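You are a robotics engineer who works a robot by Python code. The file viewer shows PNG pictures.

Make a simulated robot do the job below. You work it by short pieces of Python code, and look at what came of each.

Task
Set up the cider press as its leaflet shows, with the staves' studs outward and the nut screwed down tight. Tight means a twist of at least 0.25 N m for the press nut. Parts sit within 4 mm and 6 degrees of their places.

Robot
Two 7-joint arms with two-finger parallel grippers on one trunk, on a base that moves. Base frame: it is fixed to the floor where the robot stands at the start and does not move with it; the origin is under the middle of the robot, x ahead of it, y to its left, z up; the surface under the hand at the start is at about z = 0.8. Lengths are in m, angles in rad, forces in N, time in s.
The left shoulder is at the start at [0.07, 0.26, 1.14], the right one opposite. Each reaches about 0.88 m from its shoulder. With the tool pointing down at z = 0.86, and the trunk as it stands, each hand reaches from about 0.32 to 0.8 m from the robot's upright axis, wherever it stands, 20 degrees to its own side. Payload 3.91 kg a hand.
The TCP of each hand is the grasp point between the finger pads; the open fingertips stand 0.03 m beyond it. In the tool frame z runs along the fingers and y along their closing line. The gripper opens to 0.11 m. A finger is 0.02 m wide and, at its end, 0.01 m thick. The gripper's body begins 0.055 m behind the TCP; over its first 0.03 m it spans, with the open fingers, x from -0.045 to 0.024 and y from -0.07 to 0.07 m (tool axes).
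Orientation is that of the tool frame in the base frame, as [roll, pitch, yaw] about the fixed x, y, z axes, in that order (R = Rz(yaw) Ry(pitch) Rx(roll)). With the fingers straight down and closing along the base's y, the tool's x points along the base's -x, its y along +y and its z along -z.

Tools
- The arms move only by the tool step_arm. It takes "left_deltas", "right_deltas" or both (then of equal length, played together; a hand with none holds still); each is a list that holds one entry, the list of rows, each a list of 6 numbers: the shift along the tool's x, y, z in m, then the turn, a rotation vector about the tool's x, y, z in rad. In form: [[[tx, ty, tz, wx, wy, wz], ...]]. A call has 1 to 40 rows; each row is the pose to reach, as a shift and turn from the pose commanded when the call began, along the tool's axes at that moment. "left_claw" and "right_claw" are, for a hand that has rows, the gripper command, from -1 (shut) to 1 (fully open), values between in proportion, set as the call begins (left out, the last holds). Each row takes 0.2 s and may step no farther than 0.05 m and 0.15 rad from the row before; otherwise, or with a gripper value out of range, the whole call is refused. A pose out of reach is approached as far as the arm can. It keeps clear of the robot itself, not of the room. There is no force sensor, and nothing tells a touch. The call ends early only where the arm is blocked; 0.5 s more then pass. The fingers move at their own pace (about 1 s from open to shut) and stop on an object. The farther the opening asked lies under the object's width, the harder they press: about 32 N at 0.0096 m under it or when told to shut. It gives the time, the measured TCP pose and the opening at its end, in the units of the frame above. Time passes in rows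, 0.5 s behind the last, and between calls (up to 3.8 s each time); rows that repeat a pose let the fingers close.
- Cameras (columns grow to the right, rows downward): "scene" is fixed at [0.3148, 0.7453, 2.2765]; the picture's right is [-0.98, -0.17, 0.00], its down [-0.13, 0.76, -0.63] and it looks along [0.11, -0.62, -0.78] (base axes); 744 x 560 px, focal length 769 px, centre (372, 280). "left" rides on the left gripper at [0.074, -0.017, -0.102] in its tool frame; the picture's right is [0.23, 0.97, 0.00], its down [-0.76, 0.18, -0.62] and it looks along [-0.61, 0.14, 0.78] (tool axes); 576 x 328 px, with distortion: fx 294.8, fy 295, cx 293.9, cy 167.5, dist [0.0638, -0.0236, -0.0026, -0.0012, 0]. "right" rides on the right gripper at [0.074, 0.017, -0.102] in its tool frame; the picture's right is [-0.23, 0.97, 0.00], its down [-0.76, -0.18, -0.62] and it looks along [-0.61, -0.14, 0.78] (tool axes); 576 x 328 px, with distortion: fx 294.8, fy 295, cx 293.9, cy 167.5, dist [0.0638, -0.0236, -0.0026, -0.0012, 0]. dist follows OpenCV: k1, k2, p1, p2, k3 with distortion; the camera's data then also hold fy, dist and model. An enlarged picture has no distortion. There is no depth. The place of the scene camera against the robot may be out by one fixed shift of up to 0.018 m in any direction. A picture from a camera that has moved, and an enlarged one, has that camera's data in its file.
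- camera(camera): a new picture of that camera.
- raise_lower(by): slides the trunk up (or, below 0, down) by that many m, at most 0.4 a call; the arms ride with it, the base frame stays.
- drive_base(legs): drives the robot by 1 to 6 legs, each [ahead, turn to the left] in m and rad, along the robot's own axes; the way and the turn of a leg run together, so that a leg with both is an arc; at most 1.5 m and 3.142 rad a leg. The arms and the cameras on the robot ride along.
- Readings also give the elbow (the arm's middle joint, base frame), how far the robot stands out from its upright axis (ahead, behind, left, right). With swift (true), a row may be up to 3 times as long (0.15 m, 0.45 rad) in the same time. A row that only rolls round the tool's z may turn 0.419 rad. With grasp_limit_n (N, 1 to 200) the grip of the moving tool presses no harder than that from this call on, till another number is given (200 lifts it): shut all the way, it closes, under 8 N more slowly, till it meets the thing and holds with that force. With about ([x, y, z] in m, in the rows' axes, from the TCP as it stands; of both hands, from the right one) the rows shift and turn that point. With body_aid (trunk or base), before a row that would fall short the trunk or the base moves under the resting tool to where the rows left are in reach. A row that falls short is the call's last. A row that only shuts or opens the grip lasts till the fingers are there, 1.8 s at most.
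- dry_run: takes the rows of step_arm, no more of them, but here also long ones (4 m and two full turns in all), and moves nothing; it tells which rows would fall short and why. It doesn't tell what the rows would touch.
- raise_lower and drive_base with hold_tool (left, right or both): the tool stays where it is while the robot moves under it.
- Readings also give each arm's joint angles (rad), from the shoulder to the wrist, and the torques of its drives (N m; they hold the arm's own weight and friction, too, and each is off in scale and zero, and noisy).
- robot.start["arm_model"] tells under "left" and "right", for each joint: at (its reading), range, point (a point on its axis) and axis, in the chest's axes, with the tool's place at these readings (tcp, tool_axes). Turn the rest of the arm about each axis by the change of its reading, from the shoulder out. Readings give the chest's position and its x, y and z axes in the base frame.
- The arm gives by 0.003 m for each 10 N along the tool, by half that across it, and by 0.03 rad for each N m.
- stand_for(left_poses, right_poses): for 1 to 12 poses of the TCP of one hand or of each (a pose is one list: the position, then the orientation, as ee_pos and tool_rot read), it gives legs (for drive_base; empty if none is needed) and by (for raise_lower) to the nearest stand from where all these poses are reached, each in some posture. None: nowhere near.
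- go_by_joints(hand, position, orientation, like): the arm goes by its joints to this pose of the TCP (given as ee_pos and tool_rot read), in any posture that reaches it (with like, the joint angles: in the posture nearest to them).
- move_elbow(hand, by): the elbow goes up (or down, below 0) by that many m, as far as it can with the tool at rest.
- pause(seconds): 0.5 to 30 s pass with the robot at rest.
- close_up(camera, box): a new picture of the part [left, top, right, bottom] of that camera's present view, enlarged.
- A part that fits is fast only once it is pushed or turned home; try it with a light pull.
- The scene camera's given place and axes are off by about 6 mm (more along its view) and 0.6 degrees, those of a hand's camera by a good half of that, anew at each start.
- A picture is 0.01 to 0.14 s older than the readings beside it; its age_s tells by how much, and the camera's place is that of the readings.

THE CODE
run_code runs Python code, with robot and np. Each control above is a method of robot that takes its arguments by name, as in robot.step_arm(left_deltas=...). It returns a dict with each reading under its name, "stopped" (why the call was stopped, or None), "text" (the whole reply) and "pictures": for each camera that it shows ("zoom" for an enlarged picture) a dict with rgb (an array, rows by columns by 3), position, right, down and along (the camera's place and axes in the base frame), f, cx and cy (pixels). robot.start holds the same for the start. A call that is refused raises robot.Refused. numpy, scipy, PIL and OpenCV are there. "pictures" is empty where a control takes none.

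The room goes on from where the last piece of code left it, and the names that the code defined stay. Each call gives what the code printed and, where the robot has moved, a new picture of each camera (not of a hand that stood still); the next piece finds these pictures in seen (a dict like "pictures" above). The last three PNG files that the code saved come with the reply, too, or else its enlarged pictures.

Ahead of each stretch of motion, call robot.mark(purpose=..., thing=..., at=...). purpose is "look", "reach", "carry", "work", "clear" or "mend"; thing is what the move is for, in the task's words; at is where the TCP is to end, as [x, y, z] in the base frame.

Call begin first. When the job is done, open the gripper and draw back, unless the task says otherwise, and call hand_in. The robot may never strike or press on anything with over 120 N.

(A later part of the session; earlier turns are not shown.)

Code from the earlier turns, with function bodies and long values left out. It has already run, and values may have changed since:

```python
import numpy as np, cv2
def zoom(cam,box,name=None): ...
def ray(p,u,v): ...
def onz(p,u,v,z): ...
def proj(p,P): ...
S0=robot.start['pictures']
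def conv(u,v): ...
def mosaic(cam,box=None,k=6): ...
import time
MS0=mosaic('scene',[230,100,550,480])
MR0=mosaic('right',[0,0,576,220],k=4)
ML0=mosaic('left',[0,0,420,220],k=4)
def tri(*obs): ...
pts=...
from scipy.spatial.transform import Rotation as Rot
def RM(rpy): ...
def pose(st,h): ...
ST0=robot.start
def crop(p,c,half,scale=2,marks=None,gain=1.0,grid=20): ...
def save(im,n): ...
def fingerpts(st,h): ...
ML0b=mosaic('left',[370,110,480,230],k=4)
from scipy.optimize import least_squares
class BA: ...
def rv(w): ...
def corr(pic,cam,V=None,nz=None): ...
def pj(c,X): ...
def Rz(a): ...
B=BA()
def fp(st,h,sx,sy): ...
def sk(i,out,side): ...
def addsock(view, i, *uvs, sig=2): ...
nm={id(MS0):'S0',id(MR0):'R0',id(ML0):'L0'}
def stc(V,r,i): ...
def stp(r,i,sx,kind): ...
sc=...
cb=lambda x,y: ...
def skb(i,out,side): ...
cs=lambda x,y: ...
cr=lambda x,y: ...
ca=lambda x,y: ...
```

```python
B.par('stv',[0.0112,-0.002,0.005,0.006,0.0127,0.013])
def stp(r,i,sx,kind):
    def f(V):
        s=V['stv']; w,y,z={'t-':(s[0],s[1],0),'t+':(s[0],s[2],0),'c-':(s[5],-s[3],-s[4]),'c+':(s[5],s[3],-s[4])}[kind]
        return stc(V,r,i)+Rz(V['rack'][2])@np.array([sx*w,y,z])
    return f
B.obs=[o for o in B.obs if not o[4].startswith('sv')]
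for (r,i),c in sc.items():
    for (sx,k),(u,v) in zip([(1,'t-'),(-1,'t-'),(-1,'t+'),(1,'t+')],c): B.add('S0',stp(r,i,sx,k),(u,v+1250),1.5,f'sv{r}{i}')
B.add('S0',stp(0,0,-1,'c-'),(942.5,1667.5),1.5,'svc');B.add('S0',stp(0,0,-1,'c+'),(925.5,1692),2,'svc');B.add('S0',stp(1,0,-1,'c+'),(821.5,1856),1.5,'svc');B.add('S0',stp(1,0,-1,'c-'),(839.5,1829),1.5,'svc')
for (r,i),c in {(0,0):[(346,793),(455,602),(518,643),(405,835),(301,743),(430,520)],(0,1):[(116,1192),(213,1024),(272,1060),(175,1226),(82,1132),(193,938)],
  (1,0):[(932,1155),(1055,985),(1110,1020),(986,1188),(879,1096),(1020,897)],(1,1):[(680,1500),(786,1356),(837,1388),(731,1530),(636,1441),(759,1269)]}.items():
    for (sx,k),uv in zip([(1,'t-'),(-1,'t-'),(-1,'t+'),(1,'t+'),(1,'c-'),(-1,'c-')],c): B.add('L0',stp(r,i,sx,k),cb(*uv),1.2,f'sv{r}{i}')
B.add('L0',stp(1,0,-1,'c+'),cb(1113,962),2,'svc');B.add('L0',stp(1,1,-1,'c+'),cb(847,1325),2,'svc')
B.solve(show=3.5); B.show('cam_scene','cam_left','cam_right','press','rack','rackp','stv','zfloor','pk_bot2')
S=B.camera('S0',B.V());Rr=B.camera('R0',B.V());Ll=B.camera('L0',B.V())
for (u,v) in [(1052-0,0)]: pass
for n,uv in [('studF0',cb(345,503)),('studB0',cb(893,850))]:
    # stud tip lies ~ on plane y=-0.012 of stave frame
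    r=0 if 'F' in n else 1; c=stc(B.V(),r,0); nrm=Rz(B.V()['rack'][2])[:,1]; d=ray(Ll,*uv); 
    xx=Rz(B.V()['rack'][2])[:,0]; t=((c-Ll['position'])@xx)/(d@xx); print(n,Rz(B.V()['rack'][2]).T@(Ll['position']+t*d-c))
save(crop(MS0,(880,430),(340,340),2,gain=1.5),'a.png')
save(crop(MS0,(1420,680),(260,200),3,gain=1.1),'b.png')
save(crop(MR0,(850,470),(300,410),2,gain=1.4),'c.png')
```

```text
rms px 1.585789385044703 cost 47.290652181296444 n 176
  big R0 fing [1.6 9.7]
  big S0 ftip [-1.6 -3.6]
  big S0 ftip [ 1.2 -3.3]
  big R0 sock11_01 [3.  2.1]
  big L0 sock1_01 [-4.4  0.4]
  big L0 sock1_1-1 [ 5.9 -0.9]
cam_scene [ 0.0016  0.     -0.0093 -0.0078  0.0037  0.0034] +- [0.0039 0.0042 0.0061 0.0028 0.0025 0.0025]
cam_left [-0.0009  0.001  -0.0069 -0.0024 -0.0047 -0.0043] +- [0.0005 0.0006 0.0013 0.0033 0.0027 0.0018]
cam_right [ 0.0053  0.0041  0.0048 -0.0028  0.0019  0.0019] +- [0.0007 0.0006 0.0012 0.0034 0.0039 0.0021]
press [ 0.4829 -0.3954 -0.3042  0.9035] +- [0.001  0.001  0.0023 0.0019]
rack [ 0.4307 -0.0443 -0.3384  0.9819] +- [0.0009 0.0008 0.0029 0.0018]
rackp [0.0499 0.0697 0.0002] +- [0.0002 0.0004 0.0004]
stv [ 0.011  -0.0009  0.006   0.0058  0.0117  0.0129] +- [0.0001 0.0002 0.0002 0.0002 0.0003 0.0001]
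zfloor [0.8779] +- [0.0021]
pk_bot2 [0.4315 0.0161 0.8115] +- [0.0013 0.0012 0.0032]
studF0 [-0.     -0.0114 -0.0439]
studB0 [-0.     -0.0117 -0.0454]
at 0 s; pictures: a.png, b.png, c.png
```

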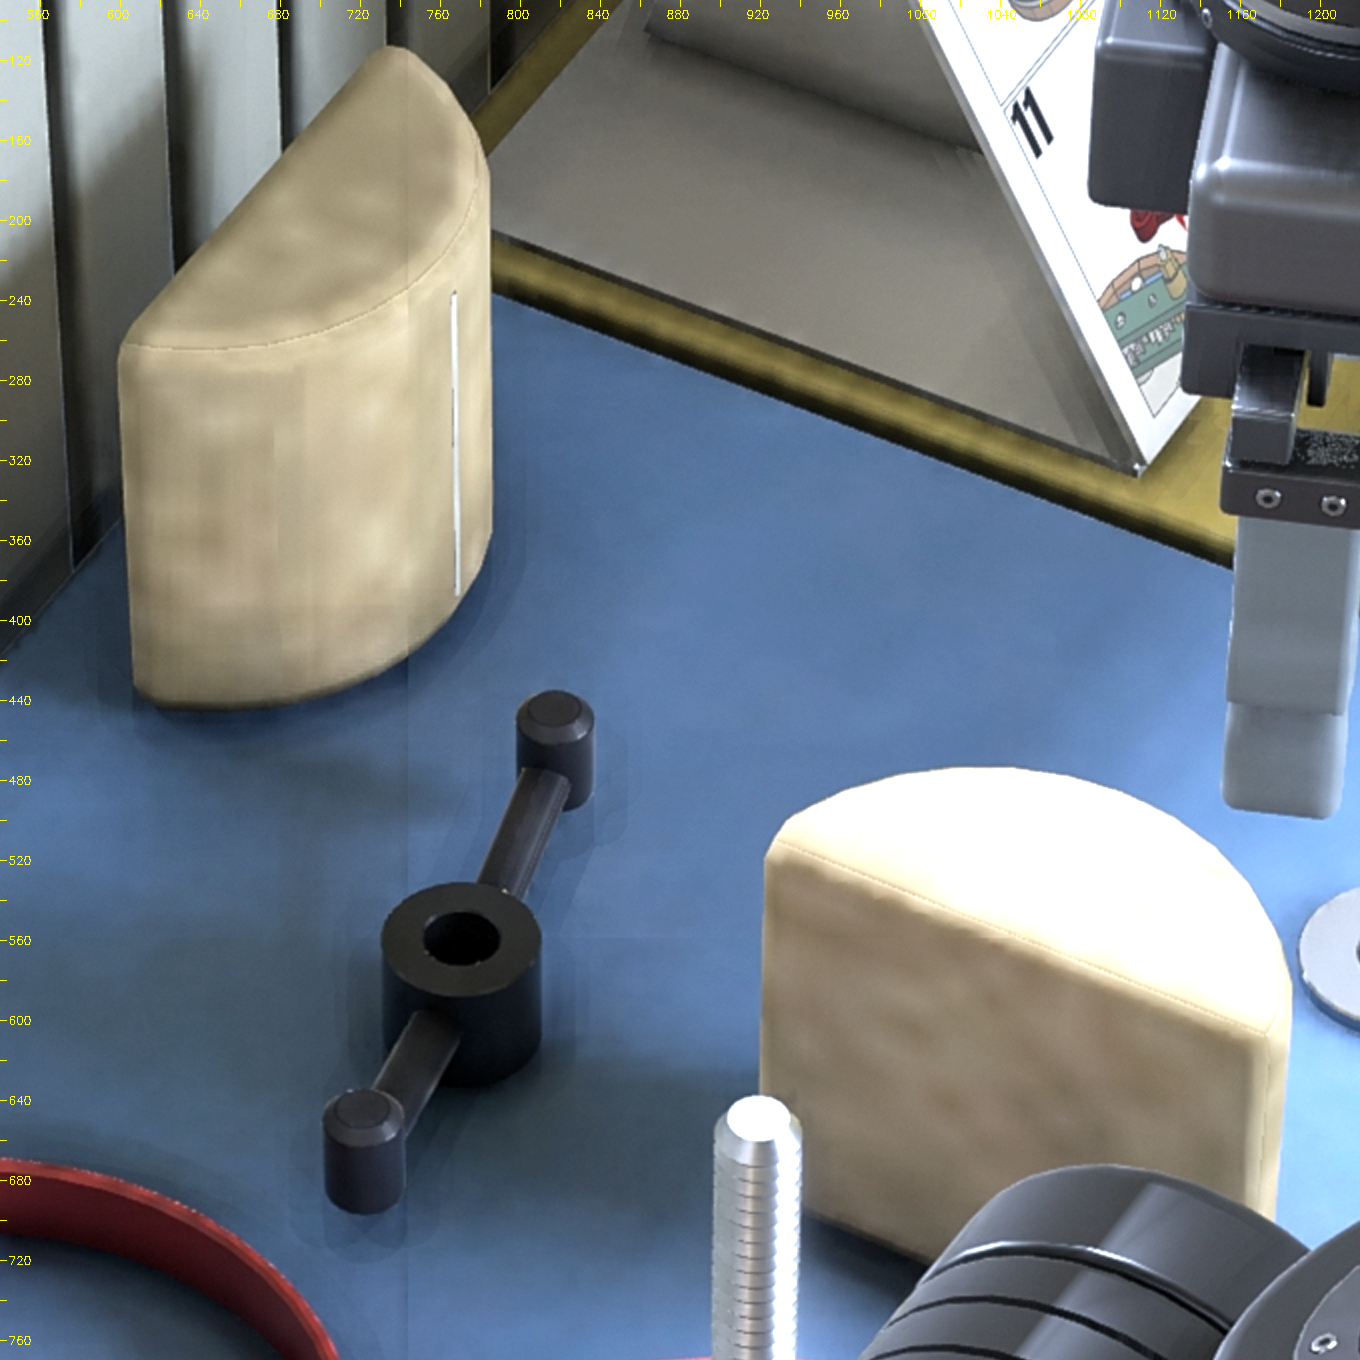

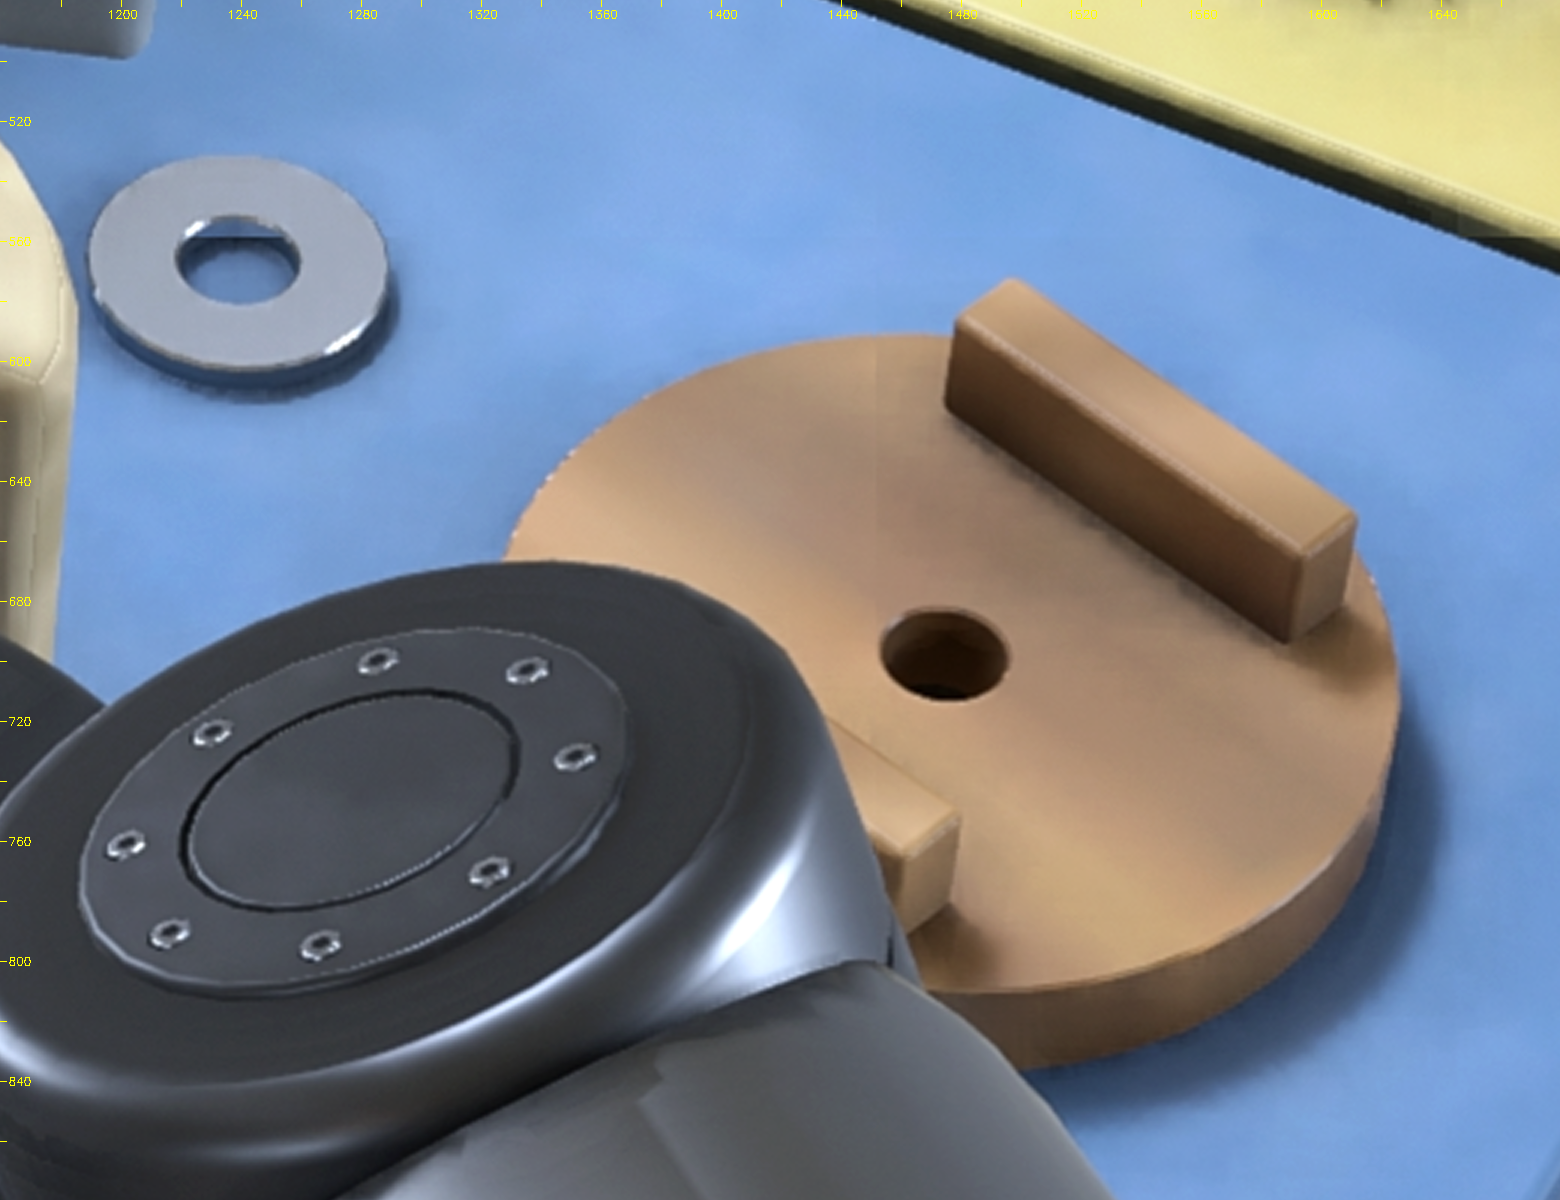

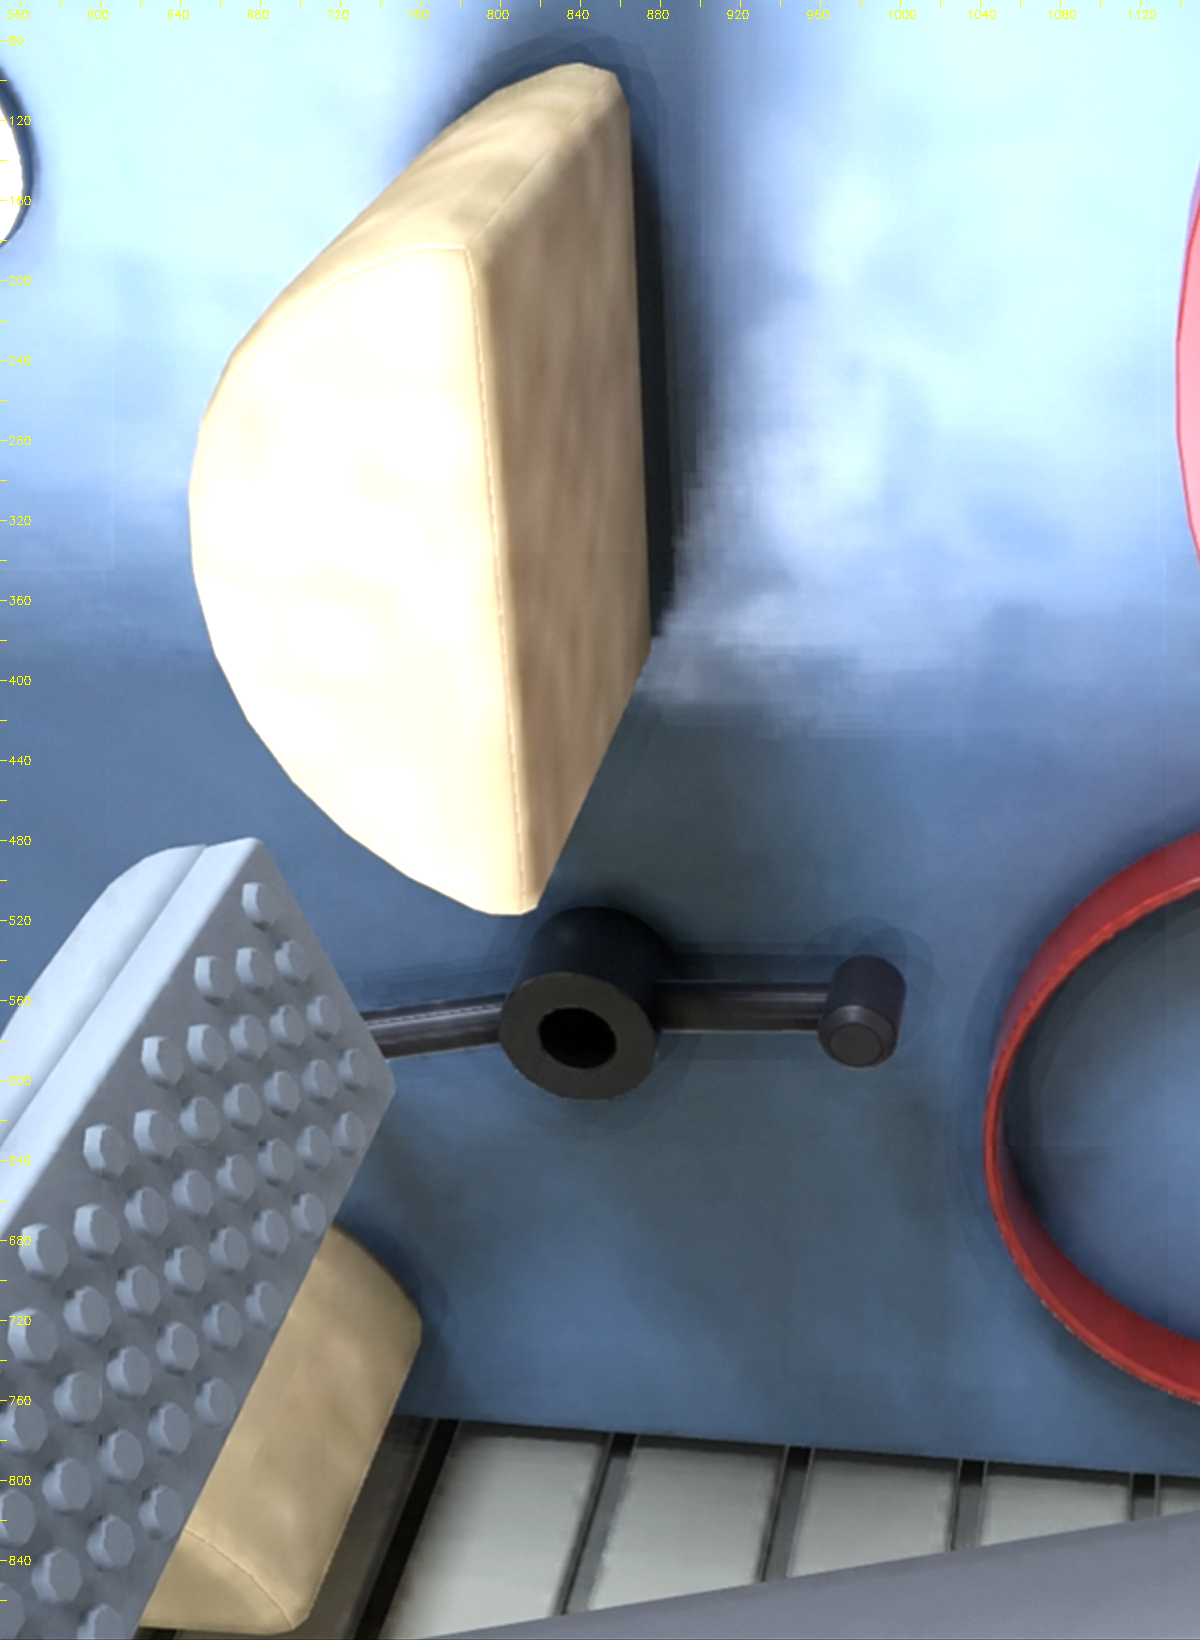

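```python
a2=lambda x,y:(540+(x-.5)/2,90+(y-.5)/2); b2=lambda x,y:(1160+(x-1)/3,480+(y-1)/3); c2=lambda x,y:(550+(x-.5)/2,60+(y-.5)/2)
B.pt('chA_near',('S0',a2(1270,1035)),('R0',c2(466,250)),sig=2); B.pt('chA_far',('S0',a2(778,840)),('R0',c2(524,912)),sig=2.5)
B.pt('chB_l',('S0',a2(128,345)),('R0',c2(293,1626)),sig=3)
B.extra.append(lambda V:np.array([V['chA_near'][2]-V['chA_far'][2],V['chB_l'][2]-V['chA_far'][2]])/0.0007)
B.extra.append(lambda V:np.array([V['washer'][2]-0.005-V['legtip'][2],V['pk_bot2'][2]-0.01-V['legtip'][2]])/0.002)
B.solve(show=5); B.show('cam_scene','cam_left','cam_right','press','rack','chA_near','chA_far','chB_l','washer','nut','knob','legtip','block1','spindle')
V=B.V();S=B.camera('S0',V);Rr=B.camera('R0',V);Ll=B.camera('L0',V)
def circ(P):
    P=np.array(P)[:,:2]; A=np.c_[2*P,np.ones(len(P))]; x=np.linalg.lstsq(A,(P**2).sum(1),rcond=None)[0]; r=np.sqrt(x[2]+x[:2]@x[:2]); return x[:2],r,np.abs(np.linalg.norm(P-x[:2],axis=1)-r).max()
zc=V['chA_far'][2]
print('A outline R',[onz(Rr,*c2(*p),zc) for p in [(466,250),(400,248),(300,297),(235,365),(195,480),(215,640),(295,775),(410,872),(524,912)]])
print('A circ',circ([onz(Rr,*c2(*p),zc) for p in [(466,250),(400,248),(300,297),(235,365),(195,480),(215,640),(295,775),(410,872),(524,912)]]))
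Bp=[onz(S,*a2(*p),zc) for p in [(128,345),(210,349),(300,336),(400,289),(460,225),(480,160),(445,88),(400,48)]]
print('B',Bp,circ(Bp),'seam',onz(S,*a2(455,598),0.808))
print('washer',circ([onz(S,*b2(*p),V['washer'][2]) for p in [(90,258),(238,155),(387,268),(243,367)]]),circ([onz(S,*b2(*p),V['washer'][2]) for p in [(175,258),(238,214),(301,262),(240,305)]]))
zp=0.816
print('plate',circ([onz(S,*b2(*p),zp) for p in [(505,555),(650,395),(880,333),(1375,585),(1398,700),(1335,860),(1000,992)]]),circ([onz(S,*b2(*p),zp) for p in [(880,654),(945,606),(1011,657),(947,701)]]))
print('cleat bot',[onz(S,*b2(*p),zp) for p in [(945,405),(1289,643),(1345,605),(950,905)]])
for z in (0.832,0.836): print('cleat top',[onz(S,*b2(*p),z) for p in [(955,318),(1302,558),(1357,515),(1013,277),(960,812),(903,852)]])
for z in (0.8,0.804): print('plate bottom',onz(S,*b2(1030,1068),z),np.linalg.norm(onz(S,*b2(1030,1068),z)[:2]-onz(S,*b2(945,654),zp)[:2]))
print('hoop',circ([onz(S,*p,0.822) for p in [(316,800),(375,715),(525,668),(650,705),(720,812),(520,975)]]),circ([onz(Rr,*p,0.822) for p in [(1043,625),(1100,525),(1240,487),(1398,610),(1330,735),(1210,772),(1090,725)]]))
print('knob2',onz(S,*a2(555,708),V['knob'][2]))
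print('hub',circ([onz(S,*a2(*p),V['nut'][2]) for p in [(381,940),(461,882),(541,938),(463,995)]]),circ([onz(S,*a2(*p),V['nut'][2]) for p in [(423,938),(461,911),(500,938),(463,965)]]))
print('block2',circ([onz(S,p[0],p[1]+1250,V['block1'][2]) for p in [(411,158),(482,103),(550,160),(455,217)]]),'b1',circ([onz(Ll,*p,V['block1'][2]) for p in [(746,160),(805,98),(880,180),(826,237)]]),circ([onz(Ll,*p,V['block1'][2]) for p in [(786,165),(810,141),(838,172),(815,198)]]))
Sf=corr(S0['scene'],'scene')
print('table',[onz(Sf,*p,0.8) for p in [(131,386),(357,510),(533,204),(345,132)]])
print('leaflet bottom',[onz(Sf,*p,0.8) for p in [(213,420),(316,287),(144,384)]])
print('wall edge',[onz(S,*p,0.8) for p in [(275,725),(600,348)]])
```

```text
rms px 1.5683187963372118 cost 48.2396032738273 n 182
  big R0 fing [1.4 9.5]
  big L0 sock1_1-1 [ 6.  -0.8]
cam_scene [ 0.0009  0.0021 -0.0076 -0.0064  0.0043  0.003 ] +- [0.0037 0.0039 0.0059 0.0025 0.0024 0.0023]
cam_left [-0.0007  0.001  -0.0069 -0.0022 -0.0054 -0.0049] +- [0.0005 0.0006 0.0013 0.0032 0.0027 0.0017]
cam_right [ 0.005   0.004   0.0047 -0.0034  0.0035  0.0025] +- [0.0006 0.0006 0.0012 0.0034 0.0037 0.002 ]
press [ 0.4827 -0.3951 -0.304   0.9045] +- [0.001  0.001  0.0023 0.0017]
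rack [ 0.4306 -0.0445 -0.3385  0.9822] +- [0.0009 0.0008 0.0028 0.0017]
chA_near [ 0.4066 -0.6024  0.9121] +- [0.0012 0.0017 0.0026]
chA_far [ 0.516  -0.6418  0.912 ] +- [0.0015 0.002  0.0025]
chB_l [ 0.6825 -0.7728  0.9119] +- [0.0023 0.0029 0.0026]
washer [ 0.387  -0.7376  0.8064] +- [0.0016 0.0032 0.0038]
nut [ 0.5922 -0.6839  0.829 ] +- [0.0021 0.003  0.0039]
knob [ 0.6012 -0.6176  0.8388] +- [0.002  0.0024 0.0035]
legtip [ 0.5926 -0.3273  0.8019] +- [0.0018 0.0019 0.0033]
block1 [ 0.4788 -0.1528  0.8265] +- [0.0015 0.0017 0.0039]
spindle [ 0.4829 -0.3956  1.0843] +- [0.001  0.0008 0.0014]
A outline R [array([ 0.4067, -0.6024,  0.912 ]), array([ 0.4042, -0.6119,  0.912 ]), array([ 0.4074, -0.6299,  0.912 ]), array([ 0.4145, -0.6446,  0.912 ]), array([ 0.4297, -0.6597,  0.912 ]), array([ 0.4553, -0.6701,  0.912 ]), array([ 0.4813, -0.669 ,  0.912 ]), array([ 0.5037, -0.6581,  0.912 ]), array([ 0.516 , -0.6418,  0.912 ])]
A circ (array([ 0.4648, -0.6116]), np.float64(0.059784150032558915), np.float64(0.0010179628376511957))
B [array([ 0.6826, -0.7718,  0.912 ]), array([ 0.6644, -0.7736,  0.912 ]), array([ 0.6455, -0.7812,  0.912 ]), array([ 0.6266, -0.8004,  0.912 ]), array([ 0.6172, -0.8239,  0.912 ]), array([ 0.6168, -0.8465,  0.912 ]), array([ 0.6291, -0.8697,  0.912 ]), array([ 0.6417, -0.8818,  0.912 ])] (array([ 0.6773, -0.8329]), np.float64(0.06087953458081248), np.float64(0.0011720887098400495)) seam [ 0.618  -0.8142  0.808 ]
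washer (array([ 0.3882, -0.7374]), np.float64(0.02232551893603932), np.float64(7.923711447978266e-05)) (array([ 0.3882, -0.7375]), np.float64(0.009528795231730738), np.float64(9.193599147725058e-05))
plate (array([ 0.2771, -0.6644]), np.float64(0.06581791235594742), np.float64(0.0003890234977304563)) (array([ 0.277, -0.665]), np.float64(0.009511373804065444), np.float64(1.1596883875628072e-06))
cleat bot [array([ 0.2813, -0.7154,  0.816 ]), array([ 0.2279, -0.6756,  0.816 ]), array([ 0.2204, -0.6846,  0.816 ]), array([ 0.2721, -0.6157,  0.816 ])]
cleat top [array([ 0.2817, -0.7175,  0.832 ]), array([ 0.2281, -0.6773,  0.832 ]), array([ 0.2209, -0.6873,  0.832 ]), array([ 0.274 , -0.7274,  0.832 ]), array([ 0.2727, -0.6189,  0.832 ]), array([ 0.28  , -0.6098,  0.832 ])]
cleat top [array([ 0.2818, -0.7134,  0.836 ]), array([ 0.2284, -0.6733,  0.836 ]), array([ 0.2211, -0.6833,  0.836 ]), array([ 0.2741, -0.7233,  0.836 ]), array([ 0.2728, -0.6151,  0.836 ]), array([ 0.2801, -0.606 ,  0.836 ])]
plate bottom [ 0.2577 -0.6009  0.8   ] 0.06680905781464748
plate bottom [ 0.2579 -0.5973  0.804 ] 0.07027278268857388
hoop (array([ 0.6727, -0.5199]), np.float64(0.08688702296249665), np.float64(0.001020915782298057)) (array([ 0.6737, -0.5208]), np.float64(0.08640116081898624), np.float64(0.0016497707066449596))
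knob2 [ 0.5829 -0.7497  0.8388]
hub (array([ 0.5926, -0.6839]), np.float64(0.017710130496657157), np.float64(3.387543301395721e-05)) (array([ 0.5925, -0.684 ]), np.float64(0.008495369876030761), np.float64(4.438575975903268e-05))
block2 (array([ 0.62 , -0.216]), np.float64(0.026834259514707588), np.float64(0.00027600611471396627)) b1 (array([ 0.4795, -0.152 ]), np.float64(0.026779399769699987), np.float64(9.98607918863241e-05)) (array([ 0.4797, -0.1525]), np.float64(0.010728373035006901), np.float64(0.0003650661034582479))
table [array([ 0.9877, -0.0324,  0.8   ]), array([0.4414, 0.1631, 0.8   ]), array([ 0.1292, -0.7517,  0.8   ]), array([ 0.6817, -0.9536,  0.8   ])]
leaflet bottom [array([0.7832, 0.0183, 0.8   ]), array([ 0.6424, -0.3759,  0.8   ]), array([ 0.9611, -0.0422,  0.8   ])]
wall edge [array([ 0.7937, -0.5747,  0.8   ]), array([ 0.7024, -0.8369,  0.8   ])]
at 0 s; pictures: none, as the robot has not moved
```

```python
z1=zoom('scene',[372,250,744,530],'a.png'); z2=zoom('scene',[100,330,420,560]); save(np.clip(z2['rgb']*1.6,0,255).astype(np.uint8),'b.png'); z3=zoom('scene',[180,0,480,226],'c.png')
```

```text
at 0 s; pictures: a.png, b.png, c.png
```

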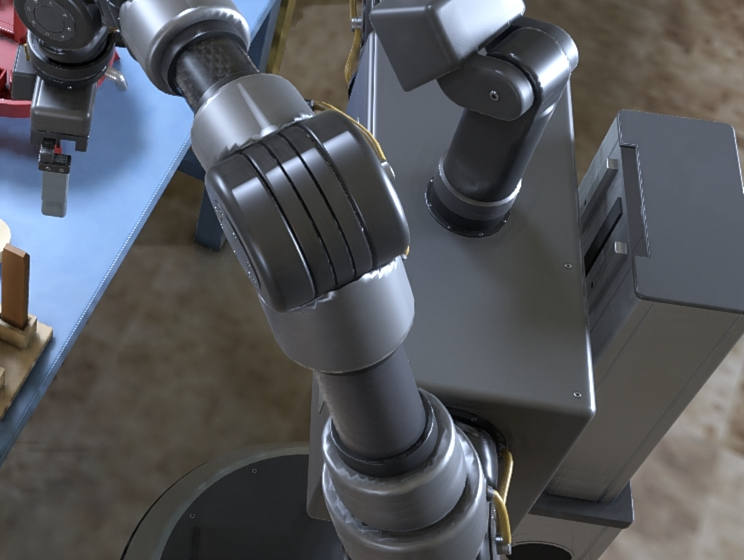

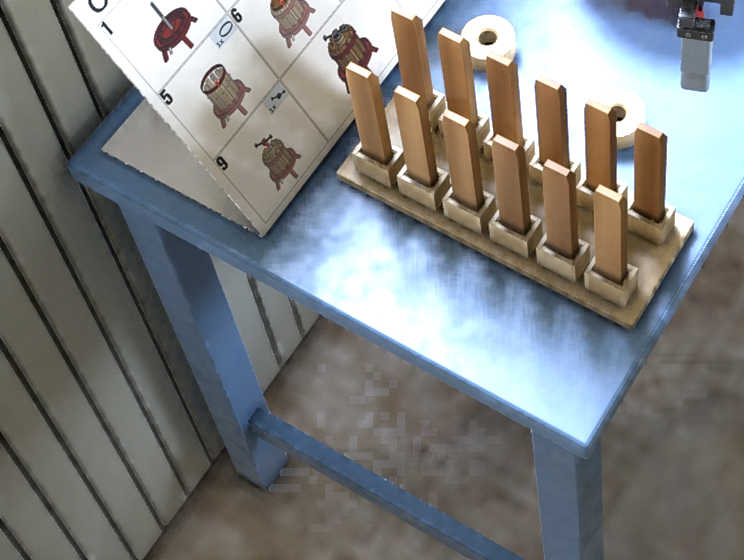

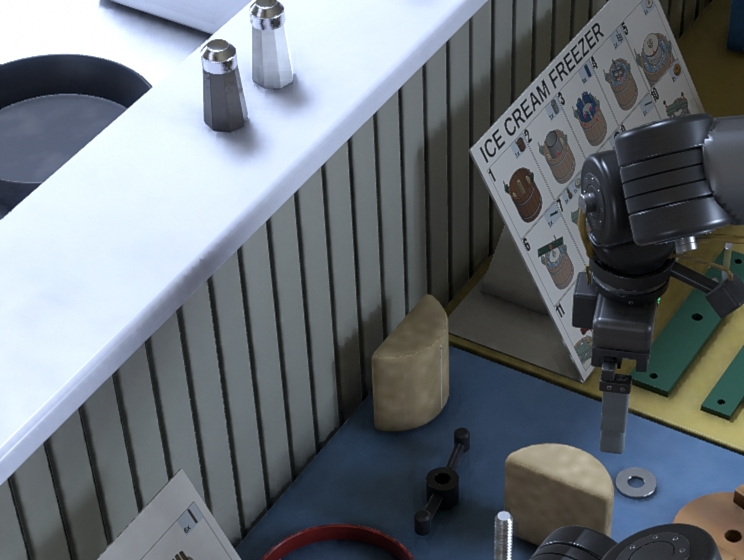

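```python
TH=-0.338
def T(p): return Rz(TH).T@np.array(p,float)
def Ti(p): return Rz(TH)@np.array(p,float)
Z1,Z2,Z3=[corr(z,'scene') for z in (z1,z2,z3)]
print('wall foot',[T(onz(Z2,*p,0)) for p in [(143,558),(222,452),(318,318)]])
print('table',[T(onz(Sf,*p,0.8)) for p in [(131,386),(357,510),(533,204),(345,132)]])
print('leg feet',T(onz(Z2,265,490,0)),T(onz(Z1,215,250,0)))
def onx(p,u,v,x):
    d=T(ray(p,u,v));o=T(p['position']);return o+d*(x-o[0])/d[0]
for x in (0.95,0.98): print('wall top',x,[onx(Z3,*p,x) for p in [(3,482),(240,250),(492,2)]],'counter edge',[onx(Z3,*p,x-0.02) for p in [(2,445),(240,222),(470,3)]])
for z in (0.25,0.3,0.35): print('base',z,circ([onz(Z1,*p,z) for p in [(122,558),(150,505),(200,463),(255,445),(305,442)]]))
print('chest',[onz(Z1,*p,1.21) for p in [(593,413),(570,80),(378,90)]],[onz(Z1,*p,1.3) for p in [(738,122),(620,110),(635,295)]])
print('groove R', [T(tri((S,a),(Rr,b))[0]) for a,b in [((575,372),(770,770)),((575,372),(860,777)),((520,440),(860,777)),((520,440),(949,783))]],[tri((S,a),(Rr,b))[1] for a,b in [((575,372),(770,770)),((575,372),(860,777)),((520,440),(860,777)),((520,440),(949,783))]])
print('leaflet top',[onx(Sf,*p,x) for p in [(130,322),(254,189)] for x in (0.88,0.92)])
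AM=robot.start['arm_model']
def fk(h,q,full=False):
    m=AM[h]; R=np.eye(3); t=np.zeros(3); ax=[];pt=[]
    for i in range(7):
        a=np.array(m['axis'][i]);a=a/np.linalg.norm(a);p=np.array(m['point'][i])
        ax.append(R@a);pt.append(R@p+t)
        Ri=rv(a*(q[i]-m['at'][i])); t=t+R@(p-Ri@p); R=R@Ri
    P=R@np.array(m['tcp'])+t; Rt=R@np.array(m['tool_axes']).T
    return (P,Rt,np.array(ax),np.array(pt)) if full else (P,Rt)
for h in ('left','right'): print(h,fk(h,np.zeros(7),True))
```

```text
wall foot [array([0.9619, 0.433 , 0.    ]), array([0.9591, 0.2731, 0.    ]), array([0.9599, 0.0552, 0.    ])]
table [array([0.9426, 0.297 , 0.8   ]), array([0.3624, 0.3002, 0.8   ]), array([ 0.3711, -0.6663,  0.8   ]), array([ 0.9594, -0.6736,  0.8   ])]
leg feet [0.8794 0.2869 0.    ] [ 0.4027 -0.6021  0.    ]
wall top 0.95 [array([0.95  , 0.0039, 1.1382]), array([ 0.95  , -0.3566,  1.1334]), array([ 0.95  , -0.8539,  1.1284])] counter edge [array([0.93  , 0.0125, 1.1977]), array([ 0.93  , -0.3356,  1.1873]), array([ 0.93  , -0.7688,  1.1784])]
wall top 0.98 [array([ 0.98  , -0.0229,  1.1003]), array([ 0.98  , -0.3953,  1.0954]), array([ 0.98  , -0.9092,  1.0902])] counter edge [array([ 0.96  , -0.0146,  1.1609]), array([ 0.96  , -0.3745,  1.1502]), array([ 0.96  , -0.8224,  1.141 ])]
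base 0.25 (array([0.0251, 0.0108]), np.float64(0.2581598506730106), np.float64(0.0011085586129027658))
base 0.3 (array([0.0322, 0.029 ]), np.float64(0.25180452874247383), np.float64(0.0010812683629066733))
base 0.35 (array([0.0393, 0.0472]), np.float64(0.24544920681193777), np.float64(0.001053978112910331))
chest [array([-0.0423,  0.1645,  1.21  ]), array([-0.0444, -0.1593,  1.21  ]), array([ 0.1227, -0.1192,  1.21  ])] [array([-0.1432, -0.062 ,  1.3   ]), array([-0.0519, -0.0584,  1.3   ]), array([-0.0491,  0.1131,  1.3   ])]
groove R [array([ 0.9111, -0.4935,  0.8395]), array([ 0.8709, -0.4383,  0.8911]), array([ 0.9123, -0.4471,  0.8368]), array([ 0.874 , -0.3968,  0.8857])] [[6.9, 6.9], [15.3, 15.3], [5.6, 5.6], [13.8, 13.8]]
leaflet top [array([0.88  , 0.2772, 1.0621]), array([0.92  , 0.2515, 1.0037]), array([ 0.88  , -0.1457,  1.0594]), array([ 0.92  , -0.1917,  1.0008])]
left (array([ 0.0701,  0.2604, -0.8781]), array([[-1.    ,  0.    ,  0.    ],
       [ 0.    ,  1.    , -0.0001],
       [-0.    , -0.0001, -1.    ]]), array([[ 0.    , -1.    ,  0.0002],
       [ 1.    ,  0.    ,  0.0002],
       [-0.0001,  0.0002,  1.    ],
       [-0.    , -1.    ,  0.0002],
       [ 1.    , -0.0001,  0.0002],
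       [-0.    , -1.    ,  0.0001],
       [-0.    ,  0.0001,  1.    ]]), array([[ 0.0699,  0.188 ,  0.    ],
       [ 0.0699,  0.2604, -0.    ],
       [ 0.07  ,  0.2604, -0.1136],
       [ 0.101 ,  0.2603, -0.3785],
       [ 0.0701,  0.2603, -0.6106],
       [ 0.0701,  0.2603, -0.6881],
       [ 0.0701,  0.2603, -0.7431]]))
right (array([ 0.0698, -0.26  , -0.8779]), array([[-1.    , -0.0001,  0.0001],
       [-0.0001,  1.    , -0.0001],
       [-0.0001, -0.0001, -1.    ]]), array([[ 0.    , -1.    ,  0.0002],
       [-1.    , -0.    , -0.0001],
       [ 0.0001, -0.0001, -1.    ],
       [ 0.0001, -1.    ,  0.0002],
       [-1.    , -0.0001, -0.    ],
       [ 0.0001, -1.    ,  0.0001],
       [ 0.0001, -0.0001, -1.    ]]), array([[ 0.0699, -0.1875,  0.0001],
       [ 0.0699, -0.2599,  0.0001],
       [ 0.0699, -0.2599, -0.1134],
       [ 0.1009, -0.26  , -0.3783],
       [ 0.0699, -0.2601, -0.6104],
       [ 0.0698, -0.26  , -0.6879],
       [ 0.0698, -0.26  , -0.7429]]))
at 0 s; pictures: none, as the robot has not moved
```

```python
def Rt(psi):  # tool down, closing line along heading psi + 90deg, camera toward -heading
    return Rz(psi)@np.diag([-1.,1,-1])
def rpy(R): return Rot.from_matrix(R).as_euler('xyz')
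def rows_from(P0,R0,poses):
    return [[*(R0.T@(np.array(p)-P0)),*Rot.from_matrix(R0.T@R).as_rotvec()] for p,R in poses]
pB=Ti([0.877,-0.565,0.905])
r=robot.stand_for(right_poses=[[*pB,*rpy(Rt(TH+np.pi/2))],[0.277,-0.665,0.85,*rpy(Rt(-0.64))],[0.483,-0.395,1.2,*rpy(Rt(TH))]],left_poses=[[0.43,-0.044,0.98,*rpy(Rt(TH))],[0.53,-0.45,1.05,*rpy(Rt(TH))],[0.53,-0.45,1.22,*rpy(Rt(TH))]])
print(r['text'])
P0,R0=pose(ST0,'right')
r=robot.dry_run(right_deltas=[rows_from(P0,R0,[([0.46,-0.64,1.0],Rt(TH)),([0.46,-0.64,0.9],Rt(TH)),(pB,Rt(TH+np.pi/2))])]); print(r['text']); print(r.keys())
def ik(h,P,R,q0,it=60):
    q=np.array(q0,float); lo,hi=np.array(AM[h]['range']).T
    for _ in range(it):
        p,Rc,ax,pt=fk(h,q,True)
        e=np.r_[P-p,0.3*Rot.from_matrix(R@Rc.T).as_rotvec()]
        if np.linalg.norm(e)<1e-4: return q,True
        J=np.r_[np.cross(ax,p-pt).T,0.3*ax.T]
        dq=J.T@np.linalg.solve(J@J.T+1e-4*np.eye(6),e); dq*=min(1,0.4/np.abs(dq).max())
        q=np.clip(q+dq,lo,hi)
    return q,False
```

```text
legs: None
by: None
right hand would fall short: row 3 (row 3: joint 1 at its end (1 is at the shoulder); short by 0.147 m and 0.89 rad; no clear posture reaches the last pose from here; it does with the base 0.3 m ahead and 0.0 to the left; with body_aid the robot looks for a place from which the rows are in reach)
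dict_keys(['stopped', 'text', 'right hand would fall short', 'pictures'])
at 0 s; pictures: scene
```

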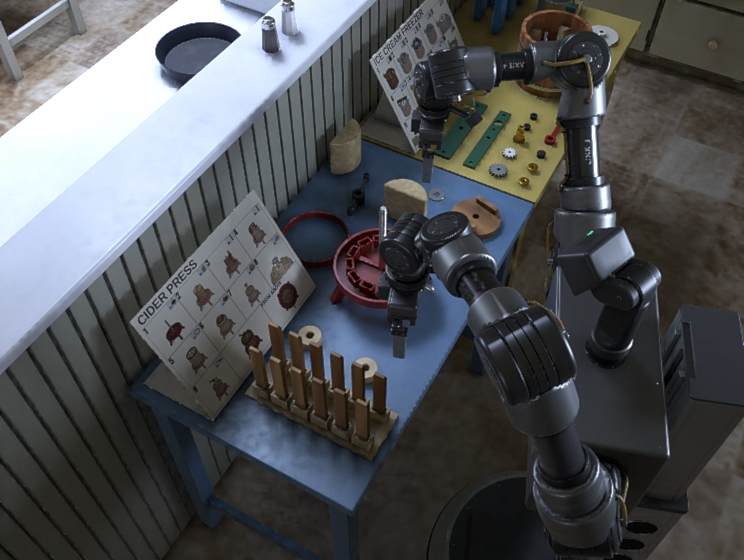

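```python
def ik_null(h,P,R,q0,free7=True,it=80):
    q=np.array(q0,float); lo,hi=np.array(AM[h]['range']).T.copy()
    if free7: lo[6],hi[6]=-20,20
    for _ in range(it):
        p,Rc,ax,pt=fk(h,q,True)
        e=np.r_[P-p,0.3*cv2.Rodrigues(R@Rc.T)[0].ravel()]
        if np.linalg.norm(e)<2e-4: return q,True
        J=np.r_[np.cross(ax,p-pt).T,0.3*ax.T]
        dq=J.T@np.linalg.solve(J@J.T+1e-4*np.eye(6),e); dq*=min(1,0.5/np.abs(dq).max())
        q=np.clip(q+dq,lo,hi)
    return q,False
rng=np.random.default_rng(0)
def sols(h,Pt,psi,stand,n=25):
    # Pt, psi, stand=(x',y',heading',chest z) in table coordinates
    Pc=Rz(stand[2]).T@(np.array(Pt)-[stand[0],stand[1],stand[3]]); R=Rt(psi-stand[2])
    lo,hi=np.array(AM[h]['range']).T; out=[]
    for _ in range(n):
        q,ok=ik_null(h,Pc,R,rng.uniform(lo,hi),it=40)
        if ok:
            q[6]=(q[6]+np.pi)%(2*np.pi)-np.pi
            out.append((fk(h,q,True)[3][3],q))
    out.sort(key=lambda a:a[0][2]); return out
stand=(0.17,-0.22,0.1,1.14)
for h,Pt,psi in [('right',[0.877,-0.565,0.905],np.pi/2),('right',[0.586,-0.25,1.12],0),('left',[0.42,0.1,0.98],0),('left',[0.586,-0.29,1.2],0)]:
    print(h,Pt)
    for e,q in sols(h,Pt,psi,stand,40): print('  ',e.round(2),q.round(2))
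```

```text
right [0.877, -0.565, 0.905]
   [ 0.43 -0.38  0.04] [ 1.72  0.38 -2.09  0.55 -1.44  0.47  0.26]
   [ 0.44 -0.33  0.04] [1.71 0.11 2.04 0.57 1.42 0.49 2.55]
   [ 0.44 -0.32  0.06] [1.77 0.09 2.18 0.71 1.29 0.6  2.41]
   [ 0.44 -0.32  0.06] [1.78 0.09 2.23 0.75 1.24 0.63 2.36]
   [ 0.42 -0.39  0.06] [ 1.8   0.4  -2.35  0.76 -1.23  0.64  0.48]
   [ 0.42 -0.39  0.08] [ 1.88  0.39 -2.57  0.9  -0.99  0.75  0.69]
   [ 0.42 -0.39  0.08] [ 1.88  0.39 -2.57  0.9  -0.99  0.75  0.69]
   [ 0.44 -0.32  0.09] [1.86 0.1  2.44 0.91 0.97 0.76 2.13]
   [ 0.43 -0.32  0.1 ] [1.91 0.11 2.57 0.98 0.78 0.81 1.98]
right [0.586, -0.25, 1.12]
   [ 0.37 -0.31  0.23] [ 2.23  0.22 -1.57  1.93 -1.47  0.66 -2.87]
   [ 0.37 -0.31  0.23] [ 2.23  0.22 -1.57  1.93 -1.47  0.66 -2.87]
   [ 0.37 -0.31  0.23] [ 2.23  0.22 -1.57  1.93 -1.47  0.66 -2.87]
   [ 0.37 -0.31  0.23] [ 2.23  0.22 -1.57  1.93 -1.47  0.66 -2.87]
   [ 0.35 -0.31  0.25] [ 2.29  0.22 -1.65  1.94 -1.37  0.68 -2.85]
   [ 0.35 -0.31  0.25] [ 2.29  0.22 -1.65  1.94 -1.37  0.68 -2.85]
   [ 0.28 -0.29  0.32] [ 2.6   0.14 -2.11  1.99 -0.8   0.79 -2.73]
   [ 0.25 -0.27  0.34] [ 2.71  0.08 -2.29  2.   -0.56  0.82 -2.68]
left [0.42, 0.1, 0.98]
left [0.586, -0.29, 1.2]
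   [0.28 0.11 0.28] [ 2.51 -0.34 -1.78  1.17 -1.47  1.02  2.93]
   [0.28 0.11 0.28] [ 2.51 -0.34 -1.78  1.17 -1.47  1.02  2.93]
   [0.28 0.11 0.28] [ 2.51 -0.34 -1.78  1.17 -1.47  1.02  2.93]
   [0.28 0.11 0.28] [ 2.51 -0.34 -1.78  1.17 -1.47  1.02  2.93]
   [0.28 0.11 0.28] [ 2.51 -0.34 -1.78  1.17 -1.47  1.02  2.93]
   [0.27 0.11 0.29] [ 2.57 -0.32 -1.87  1.25 -1.27  1.1   3.06]
   [0.25 0.12 0.3 ] [ 2.64 -0.31 -1.99  1.33 -0.98  1.16 -3.03]
   [0.24 0.12 0.31] [ 2.7  -0.3  -2.08  1.38 -0.74  1.2  -2.88]
   [0.2  0.11 0.32] [ 2.82 -0.36 -2.41  1.44  0.12  1.23 -2.34]
at 0 s; pictures: none, as the robot has not moved
```

```python
def ik_best(h,P,R,q0,it=120,w7=0.0,free7=True):
    q=np.array(q0,float); lo,hi=np.array(AM[h]['range']).T.copy()
    l,u=lo.copy(),hi.copy()
    if free7: l[6],u[6]=-20,20
    for k in range(it):
        p,Rc,ax,pt=fk(h,q,True)
        e=np.r_[P-p,0.3*cv2.Rodrigues(R@Rc.T)[0].ravel()]
        J=np.r_[np.cross(ax,p-pt).T,0.3*ax.T]
        Jp=J.T@np.linalg.inv(J@J.T+1e-5*np.eye(6)); dq=Jp@e
        g=np.exp(-6*(q-lo))-np.exp(-6*(hi-q)); g[6]=0 if free7 else g[6]
        n=np.linalg.svd(J)[2][-1]; s=n@g/ (np.sum(np.exp(-6*(q-lo))[:6]+np.exp(-6*(hi-q))[:6])+1e-6)
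        if k<it-8: dq=dq+n*np.clip(s*0.15,-.1,.1)
        dq*=min(1,0.4/max(1e-9,np.abs(dq).max())); q=np.clip(q+dq,l,u)
        if np.linalg.norm(e)<1e-4 and abs(s)<0.02: break
    p,Rc=fk(h,q); ok=np.linalg.norm(P-p)<1e-3 and np.linalg.norm(cv2.Rodrigues(R@Rc.T)[0])<5e-3
    return q,ok,np.minimum(q-lo,hi-q)[:6].min()
seedsL=[np.array(ST0['left_joint angles']),np.array([-0.13,2.45,0.26,1.8,1.35,0.85,0]),np.array([1.5,1.2,-1.0,1.5,-0.5,0.8,0]),np.array([0,0.5,0,1.3,0,-1.3,0]),np.array([0.3,1.8,-0.2,1.5,1.2,0.,0])]
t=time.time()
for dz in (-0.35,-0.2,-0.05,0.1):
    print('dz',dz)
    for dx in (0.2,0.3,0.4,0.5,0.6):
        s=''
        for dy in (0.2,0.1,0,-0.1,-0.2,-0.3,-0.4):
            res=[ik_best('left',np.array([0.07+dx,0.26+dy,dz]),Rt(0),q0,it=60) for q0 in seedsL]
            res=[r for r in res if r[1]]
            if res:
                q,_,m=max(res,key=lambda r:r[2]); s+=f' | {m:.2f} q2={q[1]:4.1f} q7={(q[6]+np.pi)%(2*np.pi)-np.pi:4.1f}'
            else: s+=' |         --          '
        print(dx,s)
print(time.time()-t)
```

```text
dz -0.35
0.2  | 0.15 q2= 2.1 q7= 2.4 |         --           |         --           |         --           | 0.14 q2=-0.2 q7=-2.3 | 0.08 q2=-0.3 q7=-2.3 |         --          
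0.3  | 0.28 q2= 1.2 q7= 2.4 | 0.26 q2= 1.0 q7= 2.8 | 0.20 q2= 0.6 q7=-3.1 | 0.26 q2= 0.3 q7=-2.9 | 0.42 q2= 0.0 q7=-2.7 | 0.20 q2=-0.2 q7=-2.7 |         --          
0.4  | 0.34 q2= 1.0 q7= 2.3 | 0.36 q2= 0.8 q7= 2.6 | 0.39 q2= 0.6 q7= 2.9 | 0.42 q2= 0.3 q7= 3.1 | 0.43 q2= 0.1 q7=-3.1 | 0.23 q2=-0.2 q7=-3.0 |         --          
0.5  | 0.36 q2= 0.8 q7= 2.1 | 0.38 q2= 0.7 q7= 2.4 | 0.40 q2= 0.5 q7= 2.6 | 0.41 q2= 0.2 q7= 2.8 | 0.41 q2= 0.0 q7= 2.9 | 0.14 q2=-0.3 q7= 2.9 |         --          
0.6  | 0.32 q2= 0.2 q7=-1.1 | 0.34 q2= 0.3 q7= 2.1 | 0.36 q2= 0.2 q7= 2.3 | 0.35 q2= 0.0 q7= 2.4 | 0.14 q2=-0.3 q7= 0.2 |         --           |         --          
dz -0.2
0.2  | 0.00 q2= 2.4 q7= 2.5 |         --           |         --           |         --           | 0.00 q2=-0.1 q7=-2.2 | 0.16 q2=-0.2 q7=-2.2 |         --          
0.3  | 0.28 q2= 2.2 q7= 2.5 | 0.11 q2= 2.3 q7= 2.9 | 0.05 q2= 2.5 q7=-3.0 | 0.11 q2= 0.3 q7=-2.8 | 0.28 q2= 0.1 q7=-2.6 | 0.25 q2=-0.1 q7=-2.6 | 0.02 q2=-0.4 q7=-2.7
0.4  | 0.17 q2= 1.0 q7= 2.3 | 0.27 q2= 0.8 q7= 2.7 | 0.36 q2= 0.6 q7= 3.0 | 0.43 q2= 0.3 q7=-3.1 | 0.47 q2= 0.1 q7=-3.0 | 0.26 q2=-0.1 q7=-2.9 |         --          
0.5  | 0.22 q2= 0.8 q7= 2.1 | 0.28 q2= 0.6 q7= 2.4 | 0.34 q2= 0.5 q7= 2.7 | 0.39 q2= 0.2 q7= 2.9 | 0.41 q2= 0.0 q7= 3.0 | 0.16 q2=-0.2 q7= 3.0 |         --          
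0.6  | 0.03 q2= 0.4 q7= 1.8 | 0.22 q2= 0.3 q7= 2.1 | 0.27 q2= 0.2 q7= 2.3 | 0.27 q2= 0.0 q7= 2.5 | 0.14 q2=-0.2 q7= 2.6 |         --           |         --          
dz -0.05
0.2  |         --           |         --           |         --           |         --           | 0.11 q2= 0.2 q7=-2.3 | 0.33 q2=-0.1 q7=-2.3 | 0.08 q2=-0.3 q7=-2.3
0.3  |         --           | 0.14 q2= 0.9 q7= 2.8 | 0.17 q2= 0.7 q7=-3.1 | 0.22 q2= 0.4 q7=-2.8 | 0.38 q2= 0.2 q7=-2.7 | 0.33 q2=-0.1 q7=-2.6 | 0.07 q2=-0.3 q7=-2.7
0.4  | 0.05 q2= 0.8 q7= 2.2 | 0.18 q2= 0.7 q7= 2.6 | 0.30 q2= 0.5 q7= 2.9 | 0.41 q2= 0.3 q7= 3.1 | 0.47 q2= 0.1 q7=-3.0 | 0.26 q2=-0.1 q7=-3.0 |         --          
0.5  | 0.06 q2= 0.6 q7= 2.0 | 0.16 q2= 0.5 q7= 2.3 | 0.25 q2= 0.4 q7= 2.6 | 0.31 q2= 0.2 q7= 2.8 | 0.34 q2=-0.0 q7= 2.9 | 0.09 q2=-0.3 q7= 3.0 |         --          
0.6  |         --           |         --           |         --           |         --           |         --           |         --           |         --          
dz 0.1
0.2  |         --           |         --           | 0.02 q2= 0.7 q7= 3.1 | 0.19 q2= 0.5 q7=-2.8 | 0.25 q2= 0.3 q7=-2.6 | 0.24 q2=-0.0 q7=-2.6 | 0.13 q2=-0.3 q7=-2.6
0.3  |         --           |         --           | 0.07 q2= 0.5 q7= 2.8 | 0.17 q2= 0.4 q7= 3.1 | 0.23 q2= 0.2 q7=-3.0 | 0.24 q2=-0.1 q7=-2.9 | 0.04 q2=-0.4 q7=-2.7
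0.4  |         --           | 0.00 q2= 0.4 q7= 2.2 | 0.15 q2= 0.3 q7= 2.5 | 0.25 q2= 0.2 q7= 2.8 | 0.29 q2=-0.0 q7= 2.9 | 0.15 q2=-0.3 q7=-3.1 |         --          
0.5  |         --           |         --           |         --           |         --           |         --           |         --           |         --          
0.6  |         --           |         --           |         --           |         --           |         --           |         --           |         --          
31.63400936126709
at 0 s; pictures: none, as the robot has not moved
```

```python
def ontool(c,u,v,P,R,ax,val):
    d=R.T@ray(c,u,v); o=R.T@(c['position']-P); return o+d*(val-o[ax])/d[ax]
PR,RR=pose(ST0,'right');PL,RL=pose(ST0,'left')
print('finger side, right cam',[ontool(Rr,*p,PR,RR,0,0.0097).round(4) for p in [(1595,277),(1627,271),(1660,263),(1690,275),(1772,363),(1800,360),(1850,365),(1935,455),(2145,645),(1965,680),(1890,688)]])
print('finger side, left cam',[ontool(Ll,*p,PL,RL,0,0.0097).round(4) for p in [(755,327),(727,320),(690,315),(660,332),(595,412),(532,411),(480,455),(300,655),(415,685)]])
print('body edge left cam',[ontool(Ll,*p,PL,RL,0,0.024).round(4) for p in [(350,702),(1450,875),(200,878)]])
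box=lambda xs,ys,zs:np.array([[x,y,z] for x in xs for y in ys for z in zs])
m=np.r_[box([-0.024,0.024],[0.05],[-0.055,-0.085,-0.115]),[[0.074,0.017,-0.102]]]
save(crop(MS0,(1300,200),(260,220),3,proj(S,PR+m@RR.T),gain=1.6),'a.png')
m=np.r_[box([-0.024,0.024],[0.05],[-0.055,-0.085,-0.115]),box([-0.045],[0.02,-0.02],[-0.075,-0.115])]
save(crop(MS0,(1040,1240),(220,260),3,proj(S,PL+m@RL.T),gain=1.6),'b.png')
print('ice leaflet corner',T(onz(S,1112,325,0.8)),onx(Z3,470,150,0.88))
print('spindle dia',np.linalg.norm(onz(S,*a2(713,1145),1.078)-onz(S,*a2(802,1145),1.078)),'rib',[T(onz(S,*cs(*p),0.889)) for p in [(455,600),(510,545),(925,708),(925,800)]],T(V['spindle']))
```

```text
finger side, right cam [array([0.0097, 0.0562, 0.0304]), array([0.0097, 0.0596, 0.0301]), array([0.0097, 0.0632, 0.0303]), array([0.0097, 0.0649, 0.0256]), array([0.0097, 0.0648, 0.0031]), array([0.0097, 0.0671, 0.0026]), array([ 0.0097,  0.0703, -0.0001]), array([ 0.0097,  0.0697, -0.0167]), array([ 0.0097,  0.0702, -0.0417]), array([ 0.0097,  0.0594, -0.0422]), array([ 0.0097,  0.055 , -0.0418])]
finger side, left cam [array([ 0.0097, -0.0559,  0.0288]), array([ 0.0097, -0.0592,  0.029 ]), array([ 0.0097, -0.0633,  0.0282]), array([ 0.0097, -0.0648,  0.0223]), array([ 0.0097, -0.0644,  0.0022]), array([ 0.0097, -0.0696, -0.0001]), array([ 0.0097, -0.0704, -0.0095]), array([ 0.0097, -0.0696, -0.0398]), array([ 0.0097, -0.061 , -0.0408])]
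body edge left cam [array([ 0.024 , -0.0543, -0.0573]), array([ 0.024 ,  0.012 , -0.0563]), array([ 0.024 , -0.0543, -0.0704])]
ice leaflet corner [ 0.7366 -0.6884  0.8   ] [ 0.88   -0.6789  1.07  ]
spindle dia 0.01603922814240822 rib [array([ 0.6462, -0.2078,  0.889 ]), array([ 0.6449, -0.2166,  0.889 ]), array([ 0.5988, -0.2182,  0.889 ]), array([ 0.5932, -0.2078,  0.889 ])] [ 0.5867 -0.2131  1.0843]
at 0 s; pictures: a.png, b.png
```

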